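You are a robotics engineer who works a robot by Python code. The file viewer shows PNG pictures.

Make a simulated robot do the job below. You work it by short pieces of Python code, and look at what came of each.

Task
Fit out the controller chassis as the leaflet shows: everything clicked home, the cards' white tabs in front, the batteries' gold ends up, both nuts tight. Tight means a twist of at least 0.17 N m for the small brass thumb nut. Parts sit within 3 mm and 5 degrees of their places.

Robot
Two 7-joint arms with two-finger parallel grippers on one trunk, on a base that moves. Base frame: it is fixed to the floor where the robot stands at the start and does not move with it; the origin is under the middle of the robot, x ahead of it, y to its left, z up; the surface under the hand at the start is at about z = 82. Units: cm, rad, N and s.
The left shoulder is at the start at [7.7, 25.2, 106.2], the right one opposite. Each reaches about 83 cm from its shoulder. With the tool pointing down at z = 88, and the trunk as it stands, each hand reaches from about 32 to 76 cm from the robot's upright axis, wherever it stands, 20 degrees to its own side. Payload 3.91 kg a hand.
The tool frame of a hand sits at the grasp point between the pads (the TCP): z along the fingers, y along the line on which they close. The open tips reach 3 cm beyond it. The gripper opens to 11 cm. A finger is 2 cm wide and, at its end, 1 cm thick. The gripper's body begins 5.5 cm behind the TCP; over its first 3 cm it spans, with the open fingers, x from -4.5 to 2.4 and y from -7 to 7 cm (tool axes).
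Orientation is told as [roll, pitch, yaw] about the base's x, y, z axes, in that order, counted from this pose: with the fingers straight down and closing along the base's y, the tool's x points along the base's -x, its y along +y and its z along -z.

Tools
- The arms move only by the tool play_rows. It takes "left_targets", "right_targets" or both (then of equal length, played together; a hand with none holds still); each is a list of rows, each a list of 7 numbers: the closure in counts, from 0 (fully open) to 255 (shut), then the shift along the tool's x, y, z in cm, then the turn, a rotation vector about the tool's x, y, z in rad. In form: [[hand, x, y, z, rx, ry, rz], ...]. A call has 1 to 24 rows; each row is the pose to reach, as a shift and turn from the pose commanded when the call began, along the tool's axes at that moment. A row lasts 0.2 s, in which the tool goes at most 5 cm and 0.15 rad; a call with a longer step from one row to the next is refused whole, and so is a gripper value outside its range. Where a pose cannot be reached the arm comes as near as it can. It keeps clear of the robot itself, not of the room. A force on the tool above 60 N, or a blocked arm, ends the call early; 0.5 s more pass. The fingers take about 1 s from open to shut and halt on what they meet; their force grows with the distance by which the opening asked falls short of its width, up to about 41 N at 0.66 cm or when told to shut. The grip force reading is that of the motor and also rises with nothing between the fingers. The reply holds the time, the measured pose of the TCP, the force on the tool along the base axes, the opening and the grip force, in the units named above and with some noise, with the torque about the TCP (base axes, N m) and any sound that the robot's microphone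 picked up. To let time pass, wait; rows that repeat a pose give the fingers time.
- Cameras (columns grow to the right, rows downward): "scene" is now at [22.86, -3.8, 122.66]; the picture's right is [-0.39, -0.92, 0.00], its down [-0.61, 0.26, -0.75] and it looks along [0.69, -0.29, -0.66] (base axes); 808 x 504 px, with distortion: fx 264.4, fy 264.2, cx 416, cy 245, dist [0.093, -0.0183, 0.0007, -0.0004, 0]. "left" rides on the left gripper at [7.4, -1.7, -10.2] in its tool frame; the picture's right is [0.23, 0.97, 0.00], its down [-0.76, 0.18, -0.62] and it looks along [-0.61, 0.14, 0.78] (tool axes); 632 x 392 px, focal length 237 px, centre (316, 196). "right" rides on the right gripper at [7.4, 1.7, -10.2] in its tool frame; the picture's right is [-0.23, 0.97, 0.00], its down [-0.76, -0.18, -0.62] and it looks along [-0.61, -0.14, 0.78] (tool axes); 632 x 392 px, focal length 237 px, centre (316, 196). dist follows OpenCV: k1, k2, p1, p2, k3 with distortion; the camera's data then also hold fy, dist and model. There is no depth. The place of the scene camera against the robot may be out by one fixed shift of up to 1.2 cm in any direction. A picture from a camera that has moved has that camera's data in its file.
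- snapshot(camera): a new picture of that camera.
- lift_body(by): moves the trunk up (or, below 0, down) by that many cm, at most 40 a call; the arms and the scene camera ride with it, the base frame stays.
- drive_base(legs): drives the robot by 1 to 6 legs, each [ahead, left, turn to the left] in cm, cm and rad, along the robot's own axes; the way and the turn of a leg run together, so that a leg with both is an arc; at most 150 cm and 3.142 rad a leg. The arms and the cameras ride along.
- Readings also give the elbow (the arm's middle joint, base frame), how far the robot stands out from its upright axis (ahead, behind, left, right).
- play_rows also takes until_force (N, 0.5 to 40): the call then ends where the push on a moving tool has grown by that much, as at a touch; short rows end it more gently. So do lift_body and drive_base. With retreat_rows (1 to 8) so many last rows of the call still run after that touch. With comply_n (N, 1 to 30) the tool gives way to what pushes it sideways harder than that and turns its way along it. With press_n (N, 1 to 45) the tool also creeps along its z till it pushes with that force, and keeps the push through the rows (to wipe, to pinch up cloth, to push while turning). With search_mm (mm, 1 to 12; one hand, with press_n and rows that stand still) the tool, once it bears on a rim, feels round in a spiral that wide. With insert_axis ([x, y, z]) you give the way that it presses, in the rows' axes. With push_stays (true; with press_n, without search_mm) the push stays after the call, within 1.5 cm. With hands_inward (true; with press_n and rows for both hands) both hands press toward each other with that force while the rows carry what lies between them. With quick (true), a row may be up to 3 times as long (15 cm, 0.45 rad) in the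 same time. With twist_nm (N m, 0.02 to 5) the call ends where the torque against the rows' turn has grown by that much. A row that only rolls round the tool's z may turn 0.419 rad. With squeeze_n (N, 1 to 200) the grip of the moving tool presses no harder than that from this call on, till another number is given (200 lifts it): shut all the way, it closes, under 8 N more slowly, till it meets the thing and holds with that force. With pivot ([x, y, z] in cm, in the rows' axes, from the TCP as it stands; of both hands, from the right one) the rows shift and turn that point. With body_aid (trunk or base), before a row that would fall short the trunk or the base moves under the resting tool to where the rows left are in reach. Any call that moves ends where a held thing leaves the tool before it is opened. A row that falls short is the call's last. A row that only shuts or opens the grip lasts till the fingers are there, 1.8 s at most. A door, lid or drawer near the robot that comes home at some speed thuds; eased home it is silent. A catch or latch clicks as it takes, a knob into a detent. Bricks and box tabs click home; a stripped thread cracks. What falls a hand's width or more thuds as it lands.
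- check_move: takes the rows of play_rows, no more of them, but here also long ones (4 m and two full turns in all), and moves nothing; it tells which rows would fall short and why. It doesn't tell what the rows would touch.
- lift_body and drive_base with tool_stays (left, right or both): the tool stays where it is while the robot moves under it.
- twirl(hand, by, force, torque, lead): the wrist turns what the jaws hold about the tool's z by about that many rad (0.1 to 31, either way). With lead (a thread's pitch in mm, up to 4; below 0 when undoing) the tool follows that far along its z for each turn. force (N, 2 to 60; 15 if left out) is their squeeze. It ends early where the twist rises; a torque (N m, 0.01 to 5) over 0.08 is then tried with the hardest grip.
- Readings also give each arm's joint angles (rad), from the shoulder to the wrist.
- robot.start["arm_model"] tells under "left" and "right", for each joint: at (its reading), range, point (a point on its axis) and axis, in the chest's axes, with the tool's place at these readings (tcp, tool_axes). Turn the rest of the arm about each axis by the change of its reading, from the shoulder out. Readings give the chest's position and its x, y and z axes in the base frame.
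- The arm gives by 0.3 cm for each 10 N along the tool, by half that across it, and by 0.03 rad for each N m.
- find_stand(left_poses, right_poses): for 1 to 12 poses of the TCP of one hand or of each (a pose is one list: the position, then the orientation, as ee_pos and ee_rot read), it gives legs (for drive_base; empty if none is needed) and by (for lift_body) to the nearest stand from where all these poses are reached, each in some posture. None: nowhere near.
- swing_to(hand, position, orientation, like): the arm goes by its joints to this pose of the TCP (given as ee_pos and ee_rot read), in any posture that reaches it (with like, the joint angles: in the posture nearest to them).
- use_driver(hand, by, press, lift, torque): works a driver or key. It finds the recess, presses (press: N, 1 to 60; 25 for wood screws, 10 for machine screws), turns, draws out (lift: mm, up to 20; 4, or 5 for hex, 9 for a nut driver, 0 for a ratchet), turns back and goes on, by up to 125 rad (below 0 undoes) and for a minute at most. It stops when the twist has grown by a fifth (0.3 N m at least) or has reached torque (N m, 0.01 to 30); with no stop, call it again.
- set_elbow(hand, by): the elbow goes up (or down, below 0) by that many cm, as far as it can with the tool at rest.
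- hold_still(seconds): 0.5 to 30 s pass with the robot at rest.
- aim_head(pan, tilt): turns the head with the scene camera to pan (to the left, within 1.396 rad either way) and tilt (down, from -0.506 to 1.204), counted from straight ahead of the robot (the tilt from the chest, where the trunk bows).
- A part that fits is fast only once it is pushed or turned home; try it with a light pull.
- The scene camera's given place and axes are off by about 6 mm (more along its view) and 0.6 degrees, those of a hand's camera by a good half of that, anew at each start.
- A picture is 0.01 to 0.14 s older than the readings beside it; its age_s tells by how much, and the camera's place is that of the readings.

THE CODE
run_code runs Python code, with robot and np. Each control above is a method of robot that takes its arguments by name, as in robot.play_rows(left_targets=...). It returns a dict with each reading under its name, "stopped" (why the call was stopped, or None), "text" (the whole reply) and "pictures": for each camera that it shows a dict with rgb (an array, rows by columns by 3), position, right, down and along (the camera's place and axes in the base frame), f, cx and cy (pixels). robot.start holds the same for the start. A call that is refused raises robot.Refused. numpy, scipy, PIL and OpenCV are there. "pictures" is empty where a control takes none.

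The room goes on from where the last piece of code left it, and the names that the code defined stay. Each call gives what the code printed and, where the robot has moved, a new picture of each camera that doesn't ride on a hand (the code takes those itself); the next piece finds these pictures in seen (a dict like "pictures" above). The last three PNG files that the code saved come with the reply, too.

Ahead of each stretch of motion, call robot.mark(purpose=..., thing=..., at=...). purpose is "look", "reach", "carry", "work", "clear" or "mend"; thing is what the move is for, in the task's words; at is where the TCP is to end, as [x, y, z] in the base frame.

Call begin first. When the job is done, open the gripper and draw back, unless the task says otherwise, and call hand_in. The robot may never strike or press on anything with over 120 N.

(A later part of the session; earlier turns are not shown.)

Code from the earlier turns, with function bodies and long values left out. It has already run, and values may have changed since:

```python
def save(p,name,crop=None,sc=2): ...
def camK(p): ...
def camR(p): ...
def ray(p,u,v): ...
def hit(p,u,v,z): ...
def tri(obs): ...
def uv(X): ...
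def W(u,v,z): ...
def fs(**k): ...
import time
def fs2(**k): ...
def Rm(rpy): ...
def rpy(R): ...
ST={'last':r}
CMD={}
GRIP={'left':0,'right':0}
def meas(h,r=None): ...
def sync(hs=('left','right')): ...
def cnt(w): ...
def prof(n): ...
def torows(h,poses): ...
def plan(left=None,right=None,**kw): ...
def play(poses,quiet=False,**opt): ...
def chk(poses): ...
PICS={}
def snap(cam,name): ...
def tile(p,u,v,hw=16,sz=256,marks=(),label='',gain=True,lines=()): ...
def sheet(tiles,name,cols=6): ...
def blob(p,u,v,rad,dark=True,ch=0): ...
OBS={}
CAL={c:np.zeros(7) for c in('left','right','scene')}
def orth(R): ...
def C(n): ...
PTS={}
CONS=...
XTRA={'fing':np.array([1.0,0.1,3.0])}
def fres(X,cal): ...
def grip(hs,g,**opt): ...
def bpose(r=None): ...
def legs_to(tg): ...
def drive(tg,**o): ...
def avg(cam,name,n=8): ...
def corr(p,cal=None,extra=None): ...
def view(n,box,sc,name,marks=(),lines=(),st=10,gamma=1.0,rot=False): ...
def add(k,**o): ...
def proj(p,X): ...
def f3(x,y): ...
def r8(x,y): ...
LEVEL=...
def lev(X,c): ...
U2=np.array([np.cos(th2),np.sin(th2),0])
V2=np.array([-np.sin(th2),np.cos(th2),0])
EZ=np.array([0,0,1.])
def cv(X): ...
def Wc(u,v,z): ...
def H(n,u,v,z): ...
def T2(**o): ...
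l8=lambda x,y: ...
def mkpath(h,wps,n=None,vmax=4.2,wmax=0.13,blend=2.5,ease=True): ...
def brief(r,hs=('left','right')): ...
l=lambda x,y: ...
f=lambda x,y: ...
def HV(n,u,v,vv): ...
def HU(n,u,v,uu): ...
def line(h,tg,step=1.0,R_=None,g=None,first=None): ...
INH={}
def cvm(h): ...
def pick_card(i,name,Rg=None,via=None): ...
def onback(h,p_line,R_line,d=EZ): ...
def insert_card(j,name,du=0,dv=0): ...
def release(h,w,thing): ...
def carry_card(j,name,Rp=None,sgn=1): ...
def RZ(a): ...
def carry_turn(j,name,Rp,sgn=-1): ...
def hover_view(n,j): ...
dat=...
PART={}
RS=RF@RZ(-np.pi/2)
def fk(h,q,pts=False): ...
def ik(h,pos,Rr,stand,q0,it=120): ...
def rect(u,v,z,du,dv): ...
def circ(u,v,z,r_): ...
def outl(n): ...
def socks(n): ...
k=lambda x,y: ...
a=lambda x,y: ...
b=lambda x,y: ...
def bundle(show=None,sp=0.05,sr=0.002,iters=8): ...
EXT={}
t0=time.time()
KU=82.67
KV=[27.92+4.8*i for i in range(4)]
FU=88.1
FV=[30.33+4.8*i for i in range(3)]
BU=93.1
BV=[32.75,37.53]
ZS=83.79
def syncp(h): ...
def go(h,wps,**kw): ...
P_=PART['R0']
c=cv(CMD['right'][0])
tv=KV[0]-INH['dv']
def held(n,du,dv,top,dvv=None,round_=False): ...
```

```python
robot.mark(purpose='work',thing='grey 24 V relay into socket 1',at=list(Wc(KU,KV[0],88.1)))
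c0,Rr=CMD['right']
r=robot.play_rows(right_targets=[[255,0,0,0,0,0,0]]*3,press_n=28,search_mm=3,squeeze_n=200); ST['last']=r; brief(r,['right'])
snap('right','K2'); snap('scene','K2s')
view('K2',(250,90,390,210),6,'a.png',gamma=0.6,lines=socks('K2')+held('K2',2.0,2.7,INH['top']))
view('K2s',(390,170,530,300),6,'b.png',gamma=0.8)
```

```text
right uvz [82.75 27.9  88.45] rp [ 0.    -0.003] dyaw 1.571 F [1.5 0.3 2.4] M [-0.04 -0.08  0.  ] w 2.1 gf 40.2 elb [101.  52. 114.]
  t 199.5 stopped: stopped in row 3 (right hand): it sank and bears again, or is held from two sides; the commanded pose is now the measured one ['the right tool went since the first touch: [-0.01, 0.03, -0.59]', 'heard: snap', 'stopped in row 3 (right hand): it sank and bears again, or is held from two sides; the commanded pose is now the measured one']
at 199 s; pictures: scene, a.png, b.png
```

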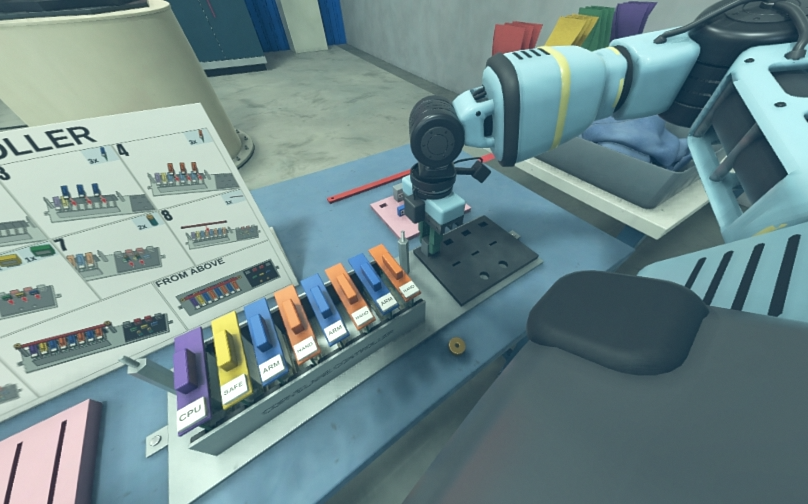

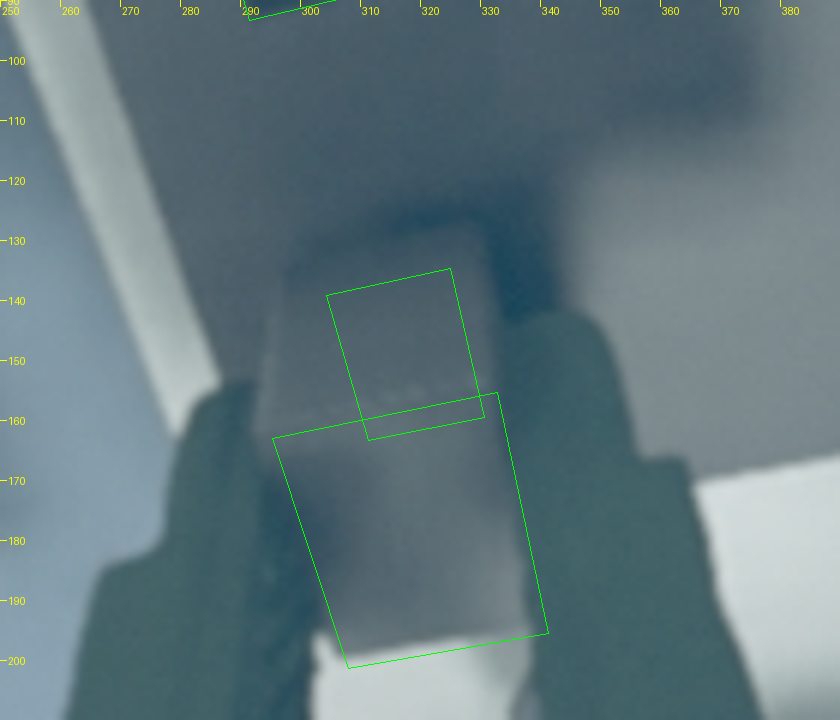

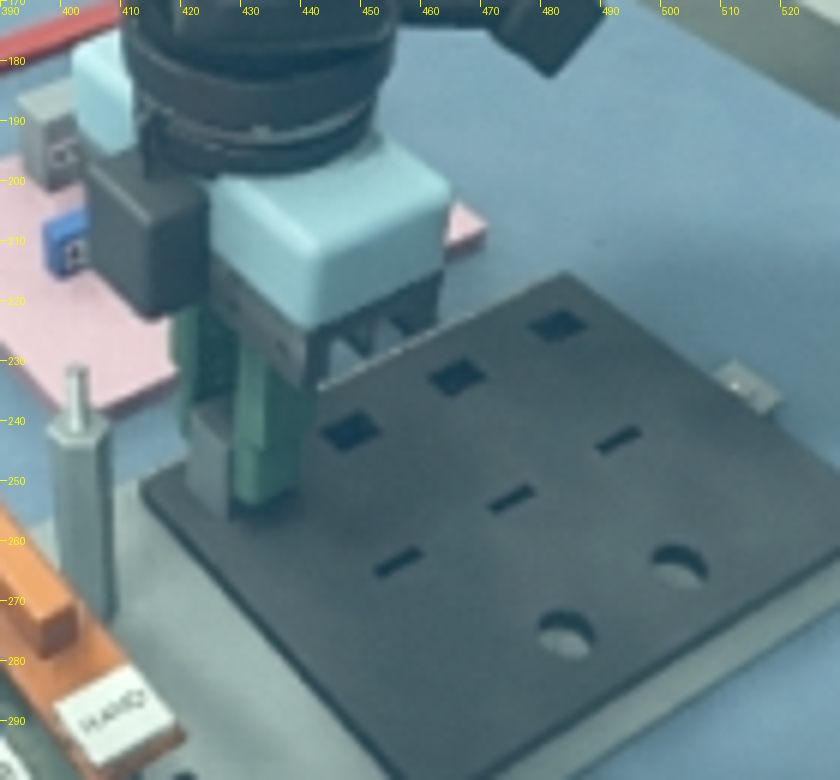

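```python
def pull(h,d=0.38):
    c0,Rr=CMD[h]; z0=cvm(h)[2]
    r=play({h:[(c0+EZ*d*0.6,Rr,255),(c0+EZ*d,Rr,255)]}); ok=cvm(h)[2]-z0<0.1; print('holds',ok); return ok
def fetch(k,name,u,v,gz,w,zclear=92.3,zcarry=93.6,hov=2.2,Rg=None):
    Rg=RS if Rg is None else Rg
    P_=PART[k]; c=cv(CMD['right'][0]); g=cnt(w)
    robot.mark(purpose='reach',thing=name,at=list(Wc(P_[0],P_[1],gz)))
    go('right',[(Wc(c[0],c[1],zclear),CMD['right'][1],GRIP['right'],2.5),(Wc(P_[0],P_[1],zclear-0.3),Rg,g),(Wc(P_[0],P_[1],gz),Rg,g,1.8)],blend=1.8)
    snap('right',k+'_open'); grip(['right'],255); snap('right',k+'_shut')
    INH.update(z=cvm('right')[2],dv=P_[1]-cvm('right')[1],top=P_[2]-cvm('right')[2])
    robot.mark(purpose='carry',thing=name,at=list(Wc(u,v,gz+0.75)))
    c=cv(CMD['right'][0]); off=c-cvm('right'); tv=v-INH['dv']+off[1]; tu=u+off[0]*0.5
    return go('right',[(Wc(c[0],c[1],gz+2),Rg,255,1.8),(Wc(c[0],c[1],zcarry),Rg,255,3),(Wc(tu,tv,zcarry),Rg,255),(Wc(tu,tv,c[2]+hov),Rg,255,2.2)],blend=2)
def look_small(n,du,dv,round_=False):
    snap('right',n); avg('right',n,2); snap('scene',n+'s')
    view(n,(240,30,420,215),6,'a.png',gamma=0.6,lines=socks(n)+held(n,du,dv,INH['top'],round_=round_)); print('held dv',round(INH['dv'],2))
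def press_small(name,du=0,dv=0,n=28,s=3):
    h='right'; c=cvm(h); robot.mark(purpose='work',thing=name,at=list(Wc(c[0]+du,c[1]+dv,INH['z']+0.75)))
    if abs(du)+abs(dv)>0.06:
        c0,Rr=CMD[h]; play({h:[(c0+U2*du+V2*dv-EZ*0.3,Rr,255)]})
    r=robot.play_rows(right_targets=[[255,0,0,0,0,0,0]]*3,press_n=n,search_mm=s); ST['last']=r; sync([h])
    brief(dict(r,stopped=bool(r['stopped'])),[h]); print('  rise over pick',round(cvm(h)[2]-INH['z'],2))
    return 'snap' in r['text'] and pull(h)
sync(['right'])
if pull('right'):
    release('right',3.4,'grey 24 V relay')
    fetch('R2','red STOP relay',KU,KV[1],87.7,3.4); look_small('K3',2.1,2.7)
```

```text
right uvz [82.74 27.91 88.45] rp [ 0.002 -0.003] dyaw 1.571 F [ 1.6 -2.3 -6.2] M [-0.12 -0.03  0.03] w 2.1 gf 39.8 elb [101.  52. 114.]
  t 200.0 stopped: None []
holds True
right uvz [63.7  37.42 87.59] rp [0. 0.] dyaw 1.572 F [0.3 0.  0.3] M [0.01 0.   0.02] w 3.44 gf 0.0 elb [ 93.  44. 112.]
  t 203.7 stopped: None []
right uvz [63.73 37.42 87.61] rp [0. 0.] dyaw 1.572 F [0.9 0.7 0.6] M [ 0.03 -0.05 -0.03] w 2.08 gf 40.8 elb [ 93.  44. 112.]
  t 204.2 stopped: None []
right uvz [82.58 32.59 89.79] rp [0. 0.] dyaw 1.572 F [ 0.1  0.6 -0.5] M [-0.05 -0.02  0.02] w 2.08 gf 40.4 elb [104.  55. 113.]
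  t 206.9 stopped: None []
frame diff 9.048595862395592
held dv 0.01
at 207 s; pictures: scene, a.png
```

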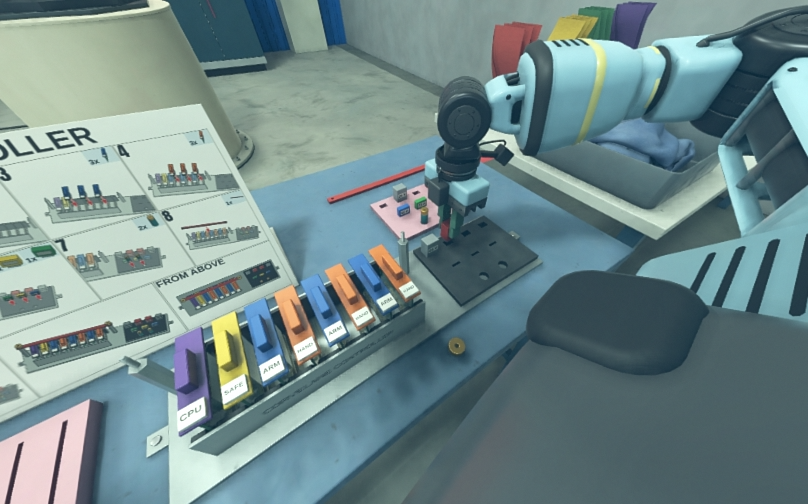

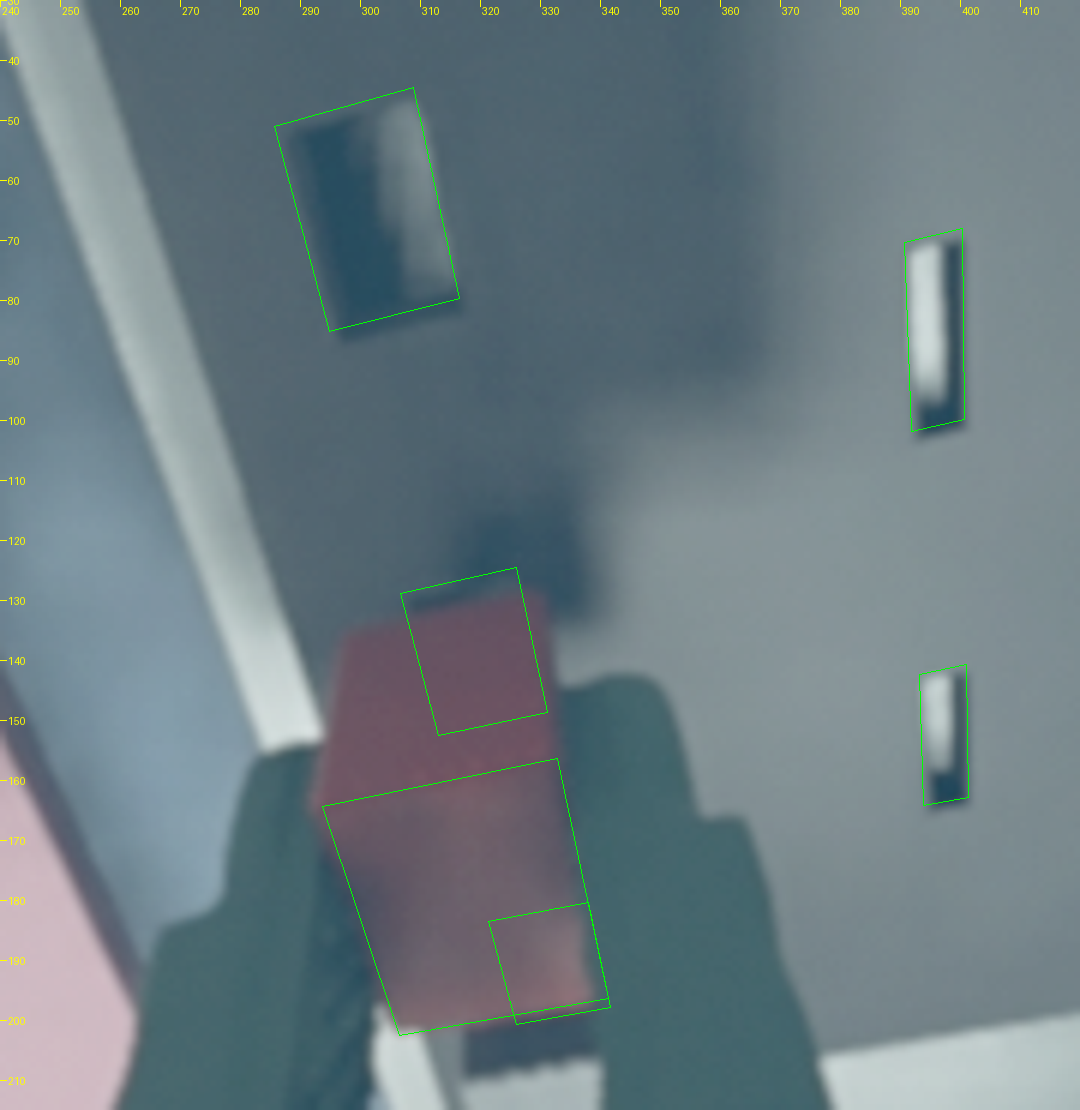

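```python
if press_small('red STOP relay into socket 2',0.18,0.04):
    release('right',3.4,'red STOP relay')
    fetch('R3','red STOP relay',KU+0.12,KV[2],87.7,3.4); look_small('K4',2.1,2.7)
```

```text
right uvz [82.76 32.69 89.36] rp [ 0.    -0.002] dyaw 1.572 F [ 0.6  0.4 -0.3] M [-0.02 -0.01  0.01] w 2.08 gf 41.2 elb [104.  55. 113.]
  t 207.4 stopped: None []
right uvz [82.74 32.73 88.23] rp [0.004 0.   ] dyaw 1.574 F [ 2.9 -1.2  0.9] M [-0.09 -0.14  0.  ] w 2.08 gf 41.5 elb [103.  55. 113.]
  t 211.1 stopped: True ['the right tool went since the first touch: [-0.01, 0.01, -0.61]', 'heard: snap', 'stopped in row 3 (right hand): it sank and bears again, or is held from two sides; the commanded pose is now the measured one']
  rise over pick 0.62
right uvz [82.73 32.74 88.24] rp [0.006 0.   ] dyaw 1.574 F [ 4.5 -2.1 -6.8] M [-0.12 -0.22  0.03] w 2.08 gf 41.0 elb [103.  55. 113.]
  t 211.8 stopped: None []
holds True
right uvz [63.64 42.25 87.65] rp [0.001 0.003] dyaw 1.573 F [ 0.2 -0.2  0.6] M [ 0.   -0.01 -0.02] w 3.36 gf 0.0 elb [ 94.  45. 112.]
  t 215.4 stopped: None []
right uvz [63.63 42.3  87.57] rp [ 0.001 -0.006] dyaw 1.571 F [ 2.8  0.3 -0.2] M [-0.02 -0.14  0.04] w 2.07 gf 41.2 elb [ 94.  45. 112.]
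  t 216.0 stopped: None []
right uvz [82.66 37.53 89.7 ] rp [-0.006 -0.003] dyaw 1.571 F [ 0.1  0.7 -0.8] M [ 0.01  0.01 -0.01] w 2.05 gf 40.3 elb [107.  56. 112.]
  t 218.6 stopped: None []
frame diff 4.0672589447171275
held dv -0.07
at 219 s; pictures: scene, a.png
```

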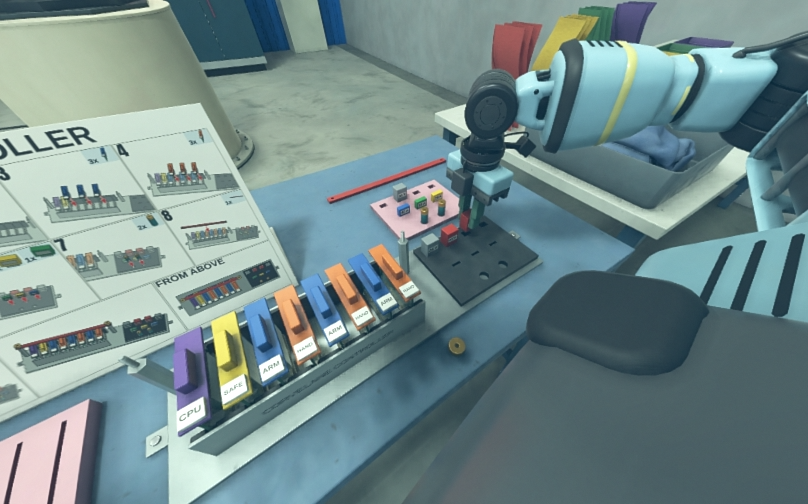

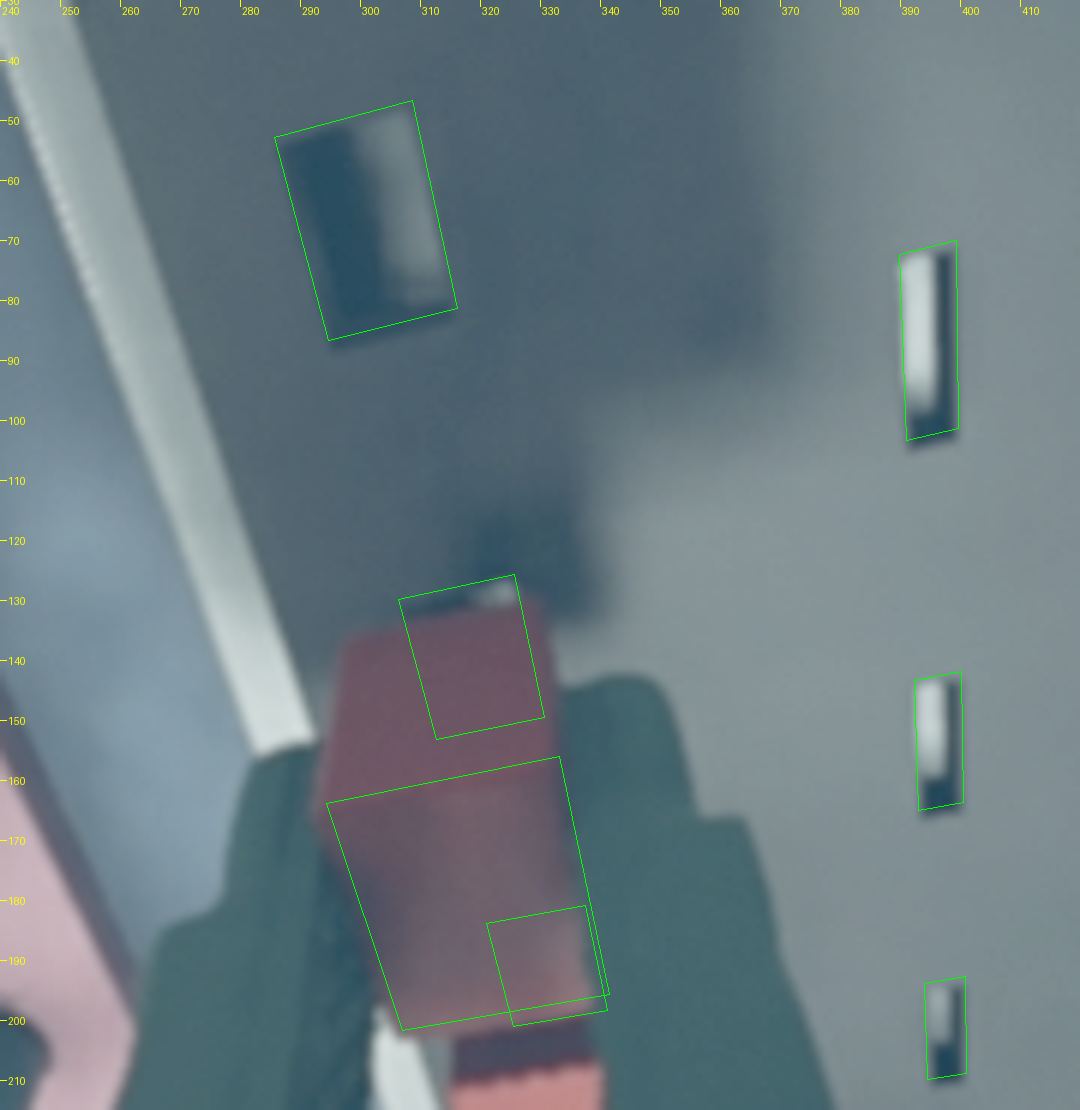

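```python
if press_small('red STOP relay into socket 3',0.08,0.04):
    release('right',3.4,'red STOP relay')
    fetch('R1','grey 24 V relay',KU+0.12,KV[3],87.7,3.4); look_small('K5',2.1,2.7)
```

```text
right uvz [82.8  37.56 89.42] rp [-0.004 -0.005] dyaw 1.573 F [-0.7  0.4  0. ] M [ 0.01  0.01 -0.03] w 2.05 gf 41.0 elb [107.  56. 112.]
  t 219.1 stopped: None []
right uvz [82.7  37.52 88.12] rp [ 0.    -0.002] dyaw 1.571 F [ 1.3 -1.1  1.2] M [-0.05 -0.06  0.01] w 2.05 gf 40.7 elb [107.  56. 112.]
  t 223.1 stopped: True ['the right tool went since the first touch: [-0.05, -0.1, -0.9]', 'heard: snap', 'stopped in row 3 (right hand): it sank and bears again, or is held from two sides; the commanded pose is now the measured one']
  rise over pick 0.55
right uvz [82.69 37.51 88.12] rp [ 0.002 -0.002] dyaw 1.571 F [ 2.4 -2.  -4.1] M [-0.07 -0.07  0.01] w 2.05 gf 41.2 elb [107.  56. 112.]
  t 223.6 stopped: None []
holds True
right uvz [63.67 32.7  87.54] rp [-0.001  0.002] dyaw 1.572 F [ 0.2 -0.2 -0.1] M [-0.   -0.02  0.01] w 3.39 gf 0.0 elb [ 92.  43. 113.]
  t 227.1 stopped: None []
right uvz [63.69 32.68 87.55] rp [-0.001  0.002] dyaw 1.572 F [ 0.2 -0.   0.5] M [ 0.01 -0.04  0.02] w 2.07 gf 41.0 elb [ 92.  43. 113.]
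  t 227.6 stopped: None []
right uvz [82.8  42.23 89.67] rp [-0.001  0.002] dyaw 1.572 F [ 0.5 -0.1 -0.6] M [ 0.01 -0.04  0.  ] w 2.07 gf 40.7 elb [109.  58. 110.]
  t 230.3 stopped: None []
frame diff 5.016946256350642
held dv -0.05
at 230 s; pictures: scene, a.png
```

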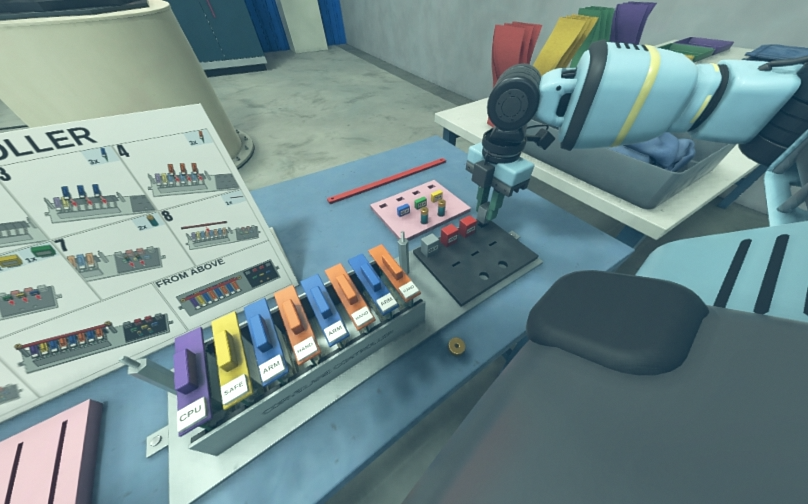

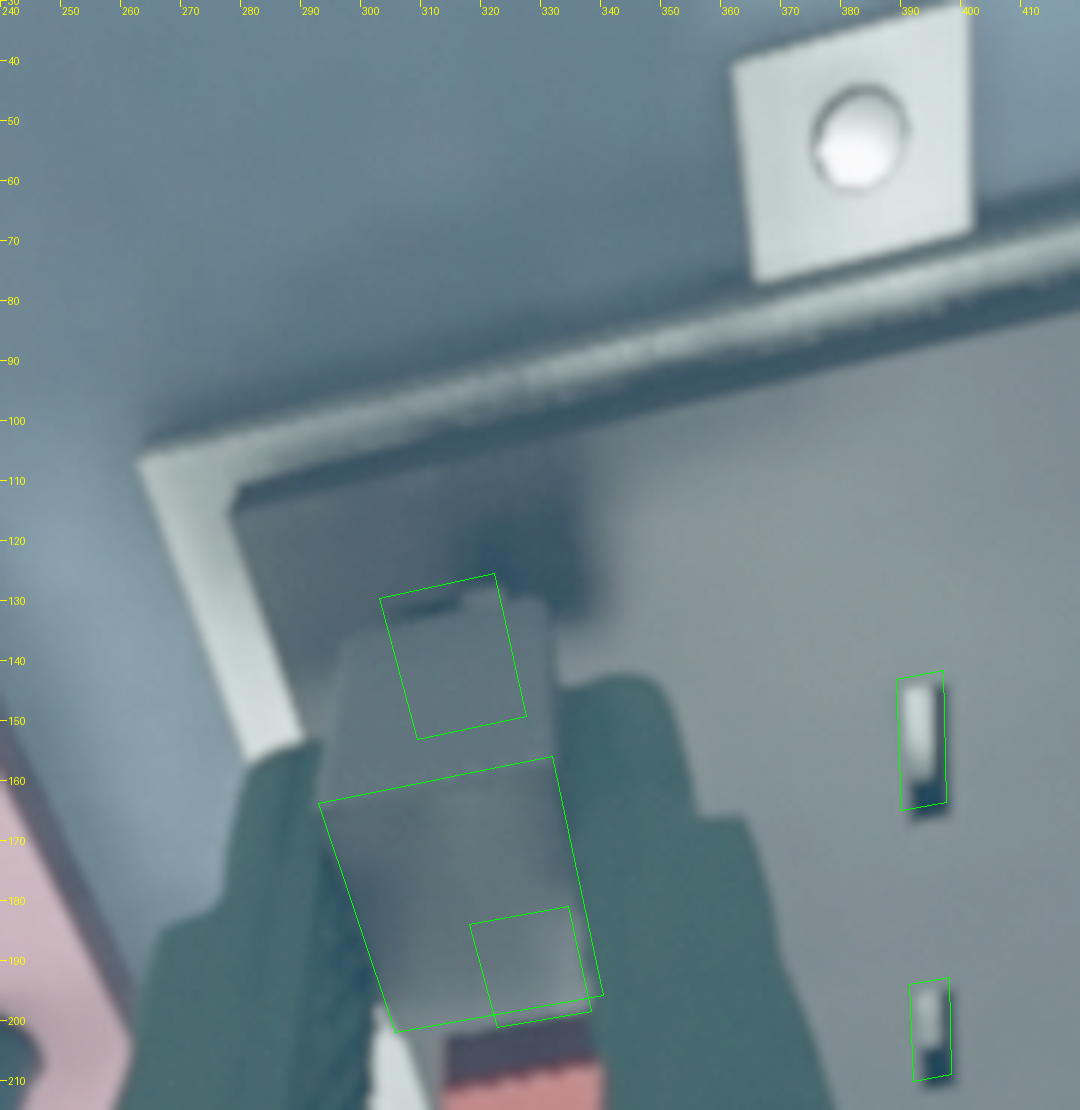

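```python
def pull(h,d=0.48):
    c0,Rr=CMD[h]; z0=cvm(h)[2]
    r=play({h:[(c0+EZ*d*0.6,Rr,255),(c0+EZ*d,Rr,255)]}); ok=cvm(h)[2]-z0<0.1; print('holds',ok); return ok
if press_small('grey 24 V relay into socket 4'):
    release('right',3.4,'grey 24 V relay')
    fetch('Fg','green fuse',FU+0.1,FV[0]-0.03,86.85,2.5,zclear=92.2,zcarry=93.4); look_small('K6',1.1,2.85)
```

```text
right uvz [82.65 42.3  88.21] rp [ 0.005 -0.001] dyaw 1.575 F [ 3.2 -1.4  1.2] M [-0.04 -0.15  0.02] w 2.07 gf 41.0 elb [109.  57. 110.]
  t 234.2 stopped: True ['the right tool went since the first touch: [-0.02, 0.02, -0.62]', 'heard: snap', 'stopped in row 3 (right hand): it sank and bears again, or is held from two sides; the commanded pose is now the measured one']
  rise over pick 0.66
right uvz [82.65 42.31 88.21] rp [ 0.006 -0.004] dyaw 1.575 F [ 2.6 -3.1 -8.8] M [-0.16 -0.11  0.02] w 2.07 gf 41.3 elb [109.  58. 110.]
  t 234.8 stopped: None []
holds True
right uvz [69.09 35.06 86.7 ] rp [-0.01   0.003] dyaw 1.569 F [-0.1  0.1 -0.7] M [-0.02 -0.01  0.01] w 2.49 gf 0.1 elb [ 96.  47. 114.]
  t 238.2 stopped: None []
right uvz [69.21 35.11 86.83] rp [-0.01   0.003] dyaw 1.569 F [ 0.9 -0.2  0.2] M [-0.02 -0.02  0.04] w 1.1 gf 41.2 elb [ 96.  47. 114.]
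  t 238.8 stopped: None []
right uvz [88.29 30.28 88.73] rp [-0.01   0.003] dyaw 1.569 F [-0.6  0.1  0.6] M [0. 0. 0.] w 1.05 gf 40.8 elb [105.  55. 114.]
  t 241.4 stopped: None []
frame diff 6.83202553173168
held dv -0.02
at 241 s; pictures: scene, a.png
```

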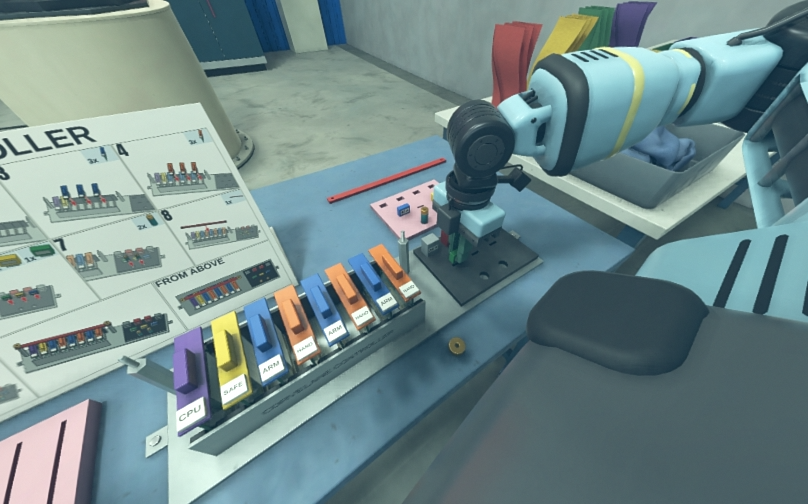

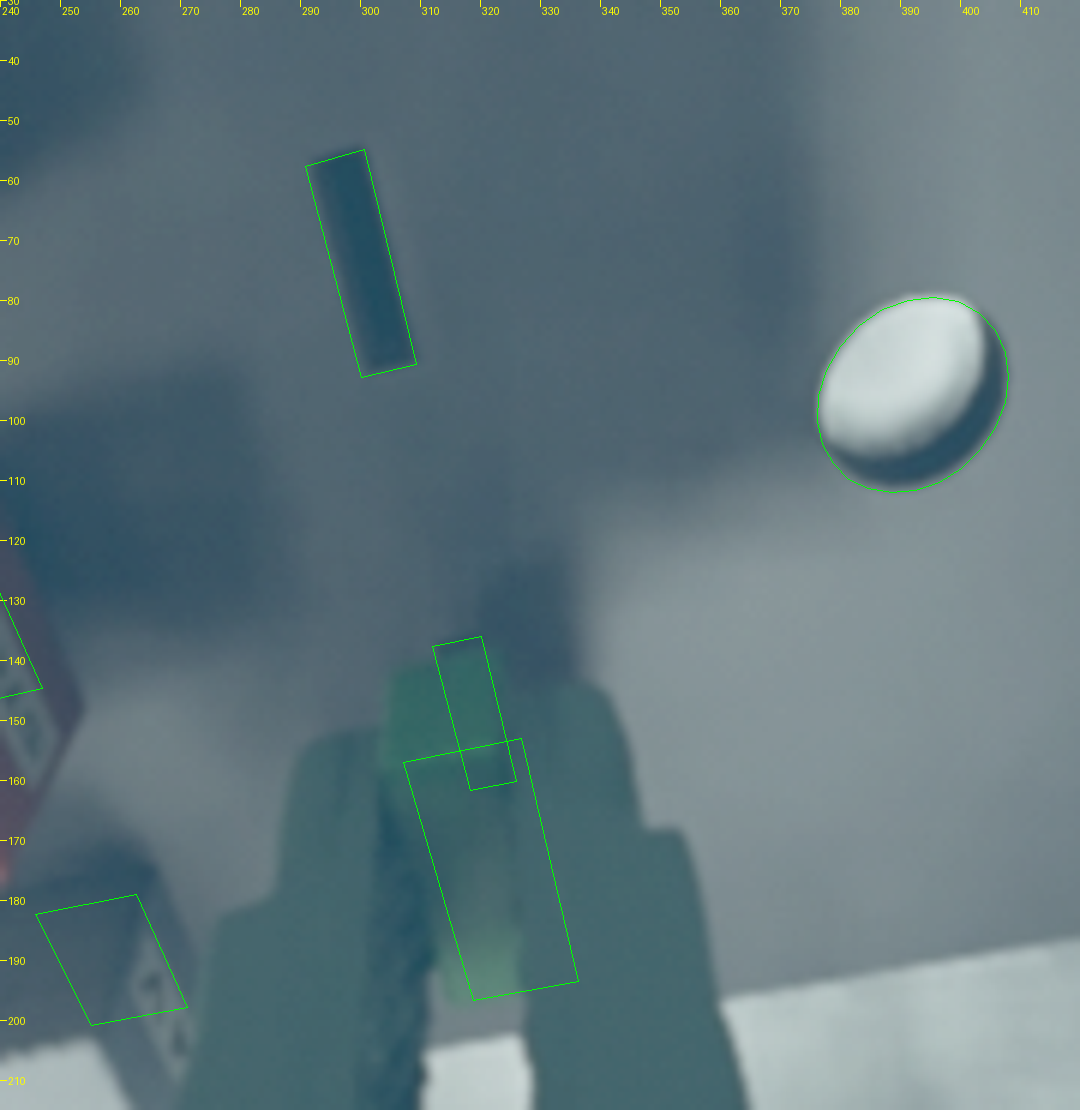

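```python
MNT={}
for h,ns in(('left',['L0','L2','L3','L6','L9','L10']),('right',['R0','R2','R3','R6','K0b','K2'])):
    o=[];Rs_=[]
    for n in ns:
        p=PICS[n]; P,Rr=meas(h,p['state']); o.append(Rr.T@(np.array(p['position'])-P)); Rs_.append(Rr.T@camR(p).T)
    MNT[h]=(np.median(o,0),orth(np.median(Rs_,0))); print(h,np.array(o).round(2).tolist())
def tcp_of(n):
    p=PICS[n]; o,Rc=MNT[p['cam']]; Rr=orth(camR(p)).T@Rc.T; return np.array(p['position'])-Rr@o,Rr
for n in('K1','K3','K4','K5','K6'): print(n,cv(tcp_of(n)[0]).round(2),cv(PICS[n]['state']['right_ee_pos']).round(2),rpy(tcp_of(n)[1])[:2])
def held(n,du,dv,top,dvv=None,round_=False):
    P,Rr=tcp_of(n); p=C(n); dvv=INH['dv'] if dvv is None else dvv; c=cv(P-Rr[:,2]*top)
    return [proj(p,circ(c[0],c[1]+dvv,c[2],du/2) if round_ else rect(c[0],c[1]+dvv,c[2],du,dv))]
view('K6',(270,120,370,215),9,'a.png',gamma=0.6,lines=socks('K6')+held('K6',1.1,2.85,INH['top']))
```

```text
left [[7.51, -1.73, -10.19], [7.35, -1.71, -9.99], [7.34, -1.72, -10.0], [7.46, -1.69, -10.05], [7.42, -1.65, -10.14], [7.43, -1.66, -10.14]]
right [[7.39, 1.74, -10.14], [7.45, 1.82, -10.16], [7.46, 1.82, -10.16], [7.37, 1.68, -10.24], [7.25, 1.58, -10.2], [7.37, 1.65, -10.07]]
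K1 [82.76 27.91 90.12] [82.69 27.86 90.08] [0.001 0.001]
K3 [82.58 32.63 89.76] [82.58 32.59 89.79] [-0.001 -0.001]
K4 [82.65 37.54 89.84] [82.66 37.53 89.7 ] [-0.006 -0.002]
K5 [82.85 42.23 89.81] [82.8  42.23 89.67] [-0.003  0.003]
K6 [88.11 30.48 88.73] [88.29 30.28 88.73] [-0.01   0.005]
at 241 s; pictures: a.png
```

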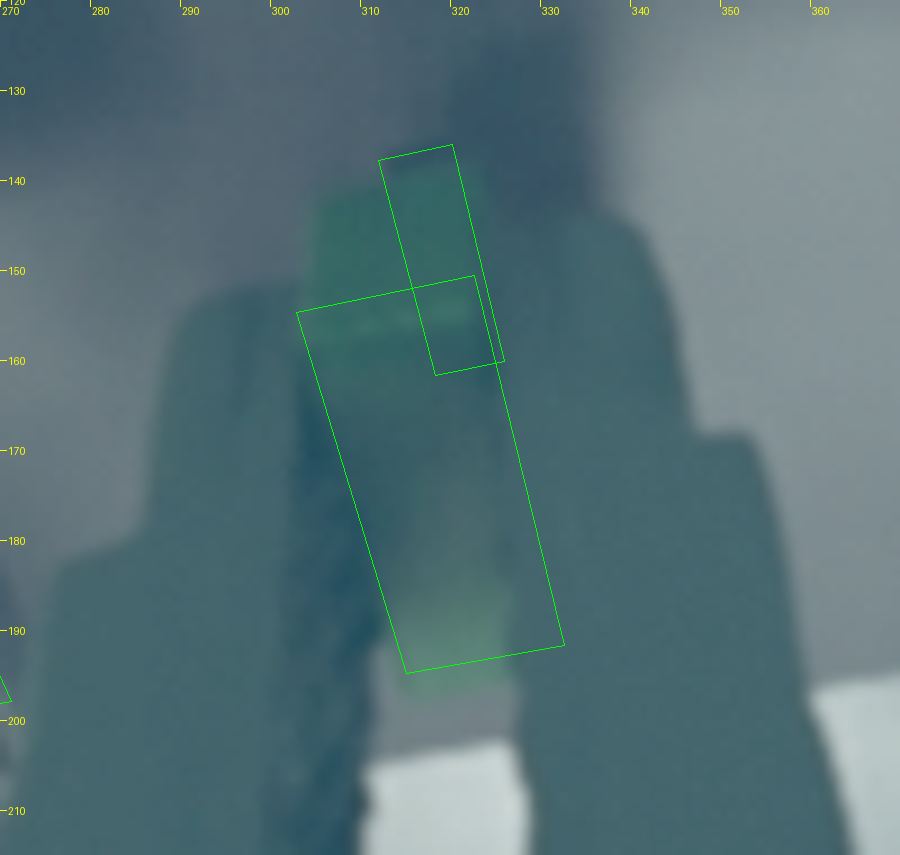

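```python
def look_small(n,du,dv,round_=False):
    snap('right',n); avg('right',n,2); snap('scene',n+'s')
    view(n,(260,40,410,215),6,'a.png',gamma=0.6,lines=socks(n)+held(n,du,dv,INH['top'],round_=round_)); print('outline centre',(cv(tcp_of(n)[0])+[0,INH['dv'],0]).round(2))
if press_small('green fuse into the left slot'):
    release('right',2.5,'green fuse')
    fetch('Fy','yellow fuse',FU+0.08,FV[1]-0.03,86.85,2.5,zclear=92.0,zcarry=93.4); look_small('K7',1.1,2.85); print(FU,FV[1])
```

```text
right uvz [88.2  30.43 87.39] rp [-0.003 -0.004] dyaw 1.571 F [0.9 0.1 3.2] M [-0.02 -0.07  0.04] w 1.05 gf 40.6 elb [105.  55. 114.]
  t 245.4 stopped: True ['the right tool went since the first touch: [0.03, 0.05, -0.57]', 'heard: snap', 'stopped in row 3 (right hand): it sank and bears again, or is held from two sides; the commanded pose is now the measured one']
  rise over pick 0.56
right uvz [88.19 30.45 87.4 ] rp [-0.001 -0.006] dyaw 1.571 F [ 1.3 -2.5 -6.9] M [-0.09 -0.05  0.01] w 1.05 gf 41.3 elb [105.  55. 113.]
  t 245.9 stopped: None []
holds True
right uvz [69.09 40.06 86.96] rp [-0.001 -0.002] dyaw 1.571 F [-0.7  0.1 -0.2] M [-0.01 -0.01  0.  ] w 2.46 gf 0.0 elb [ 97.  49. 114.]
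  t 249.5 stopped: None []
right uvz [69.06 39.98 86.86] rp [-0.001 -0.001] dyaw 1.572 F [ 2.5 -0.8  0.3] M [-0.02 -0.08 -0.01] w 1.08 gf 41.3 elb [ 97.  49. 114.]
  t 250.0 stopped: None []
right uvz [88.15 35.2  89.08] rp [-0.002 -0.001] dyaw 1.572 F [ 0.2 -0.6 -0.9] M [ 0.    0.   -0.01] w 1.08 gf 40.8 elb [109.  57. 111.]
  t 252.6 stopped: None []
frame diff 4.761706977094636
outline centre [88.15 35.1  89.08]
88.1 35.129999999999995
at 253 s; pictures: scene, a.png
```

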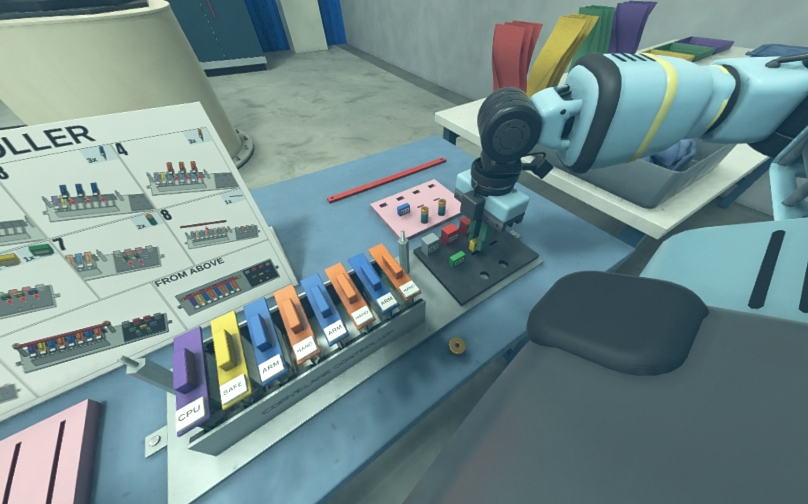

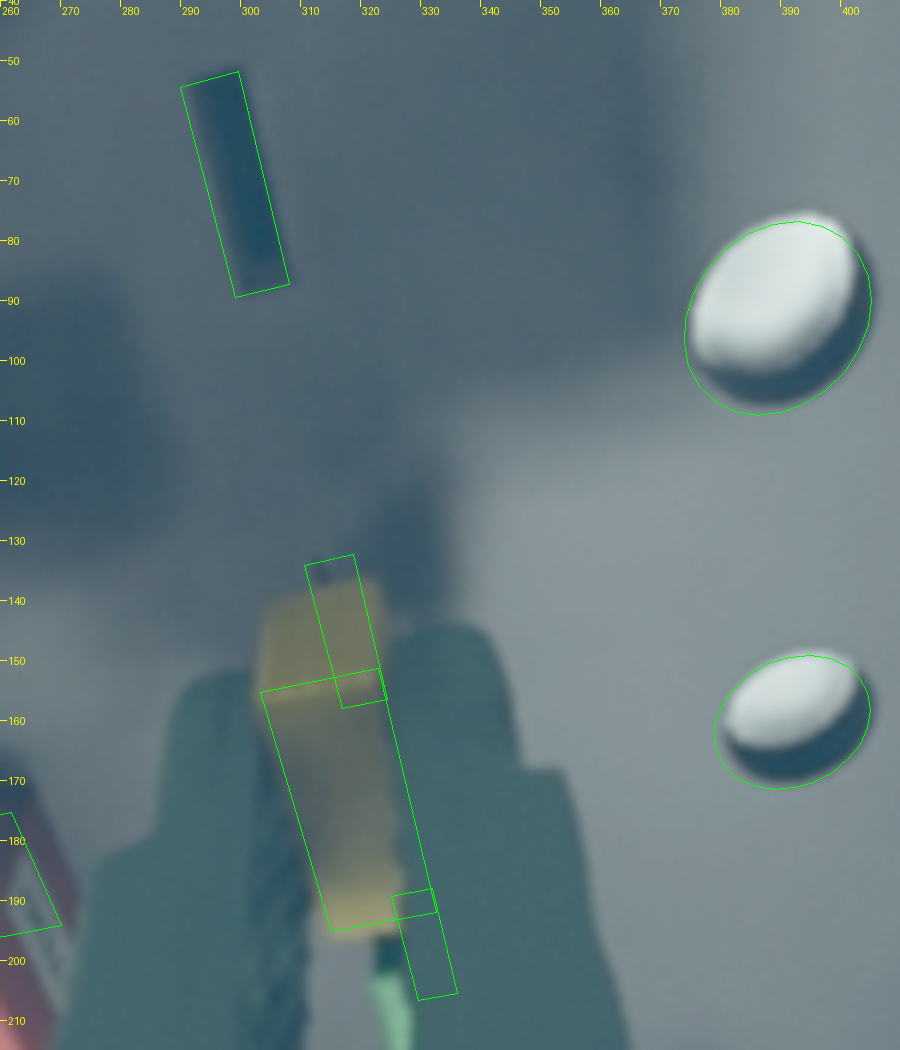

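```python
if press_small('yellow fuse into the middle slot',0,0.12):
    release('right',2.5,'yellow fuse')
    fetch('Fb','blue fuse',FU+0.06,FV[2]+0.03,86.85,2.5,zclear=92.0,zcarry=93.4); look_small('K8',1.1,2.85); print(FU,FV[2])
```

```text
right uvz [88.03 35.27 88.75] rp [-0.002 -0.001] dyaw 1.572 F [-0.3 -0.   0.2] M [-0.    0.01  0.01] w 1.06 gf 41.0 elb [109.  58. 111.]
  t 253.3 stopped: None []
right uvz [88.16 35.31 87.49] rp [-0.004  0.   ] dyaw 1.573 F [ 1.1 -0.8  3. ] M [-0.06 -0.07 -0.01] w 1.06 gf 40.7 elb [109.  58. 111.]
  t 256.8 stopped: True ['the right tool went since the first touch: [0.01, -0.03, -0.61]', 'heard: snap', 'stopped in row 3 (right hand): it sank and bears again, or is held from two sides; the commanded pose is now the measured one']
  rise over pick 0.63
right uvz [88.15 35.32 87.5 ] rp [-0.001 -0.003] dyaw 1.574 F [ 1.8 -3.3 -5.8] M [-0.11 -0.04  0.01] w 1.06 gf 40.8 elb [109.  58. 111.]
  t 257.3 stopped: None []
holds True
right uvz [69.08 30.27 86.8 ] rp [-0.001 -0.003] dyaw 1.573 F [ 0.6 -0.1 -0.4] M [-0.    0.03  0.01] w 2.48 gf 0.1 elb [ 94.  45. 116.]
  t 260.9 stopped: None []
right uvz [69.13 30.23 86.7 ] rp [ 0.001 -0.003] dyaw 1.573 F [3.2 0.1 0.6] M [-0.02 -0.07  0.03] w 1.07 gf 41.1 elb [ 94.  45. 116.]
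  t 261.5 stopped: None []
right uvz [88.07 39.9  89.09] rp [-0.001 -0.003] dyaw 1.573 F [ 0.5 -0.  -0.1] M [-0.04  0.02  0.  ] w 1.09 gf 40.7 elb [112.  59. 108.]
  t 264.3 stopped: None []
frame diff 2.02765758202015
outline centre [88.03 40.1  89.09]
88.1 39.93
at 264 s; pictures: scene, a.png
```

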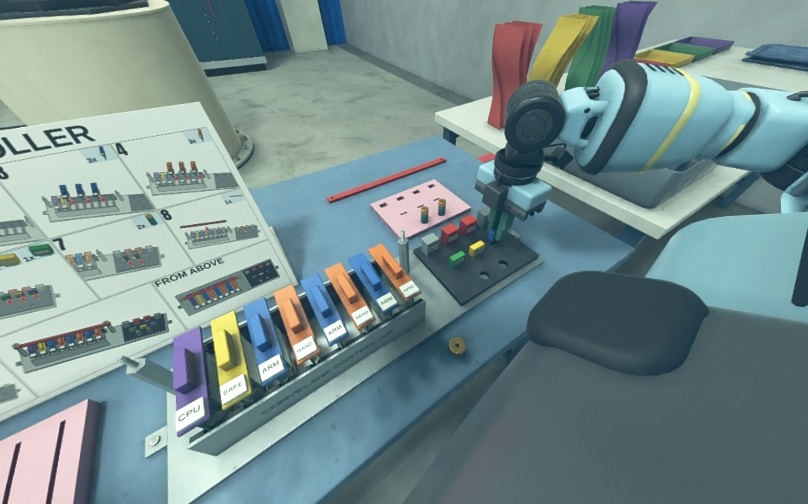

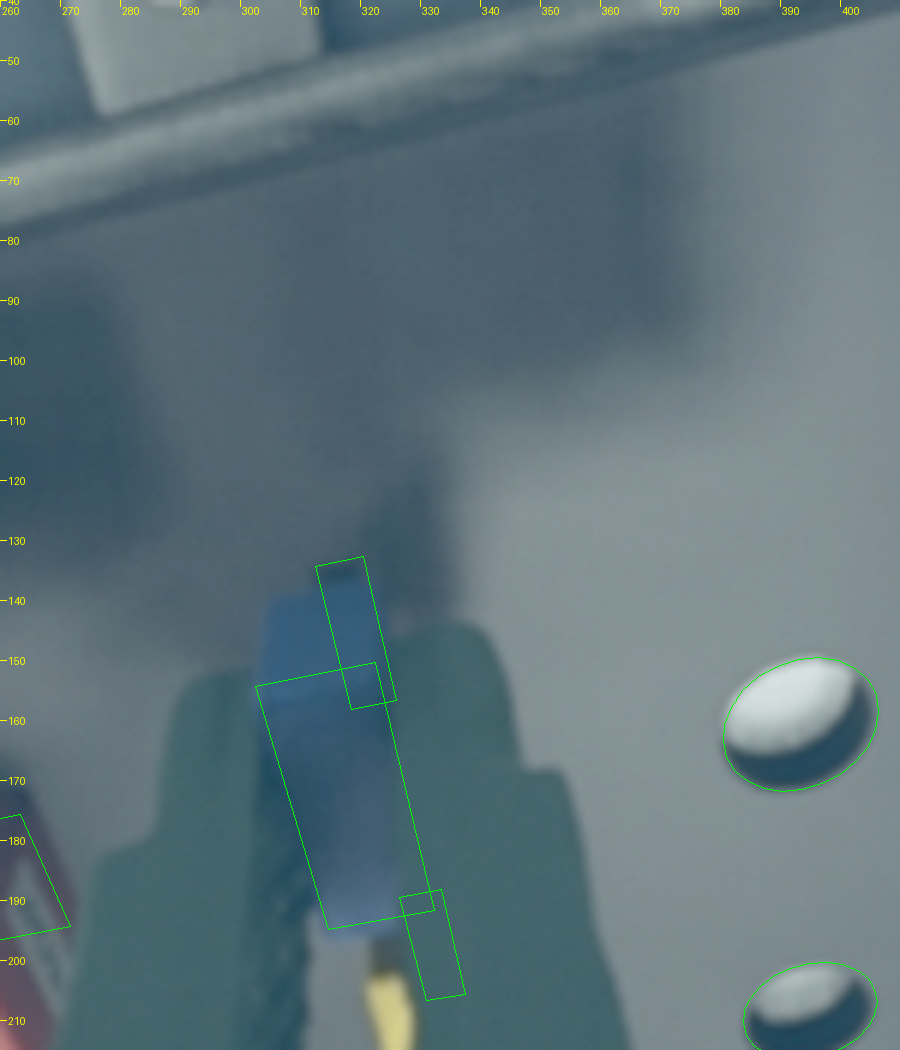

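```python
if press_small('blue fuse into the right slot'):
    release('right',2.5,'blue fuse')
    fetch('B0','battery',BU+0.08,BV[0],87.45,3.1,zclear=92.0,zcarry=93.8,hov=2.3); look_small('K9',1.7,1.7,True); print(BU,BV[0])
    view('B0_open',(260,100,410,215),6,'b.png',gamma=0.6,lines=outl('B0_open'))
```

```text
right uvz [88.14 39.9  87.44] rp [0.003 0.002] dyaw 1.569 F [ 4.4 -1.4  2.4] M [-0.08 -0.1   0.04] w 1.09 gf 40.5 elb [112.  59. 108.]
  t 268.5 stopped: True ['the right tool went since the first touch: [-0.01, -0.01, -0.57]', 'heard: snap', 'stopped in row 3 (right hand): it sank and bears again, or is held from two sides; the commanded pose is now the measured one']
  rise over pick 0.74
right uvz [88.14 39.91 87.45] rp [0.003 0.   ] dyaw 1.569 F [ 1.2 -2.3 -7.3] M [-0.11 -0.03  0.  ] w 1.09 gf 41.6 elb [112.  59. 108.]
  t 269.1 stopped: None []
holds True
right uvz [74.1  32.72 87.28] rp [-0.004 -0.002] dyaw 1.571 F [0.  0.  0.2] M [-0.01  0.02 -0.01] w 3.07 gf 0.1 elb [ 98.  49. 117.]
  t 272.6 stopped: None []
right uvz [74.06 32.89 87.16] rp [-0.002 -0.002] dyaw 1.571 F [3.5 0.2 0.8] M [-0.01 -0.11  0.01] w 1.58 gf 41.3 elb [ 98.  49. 117.]
  t 273.1 stopped: None []
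right uvz [93.06 32.91 89.49] rp [-0.004 -0.002] dyaw 1.571 F [ 0.6  0.2 -0.3] M [ 0.01  0.   -0.01] w 1.57 gf 41.3 elb [111.  58. 111.]
  t 275.8 stopped: None []
frame diff 0.9532460927408938
outline centre [93.06 32.74 89.42]
93.1 32.75
at 276 s; pictures: scene, a.png, b.png
```

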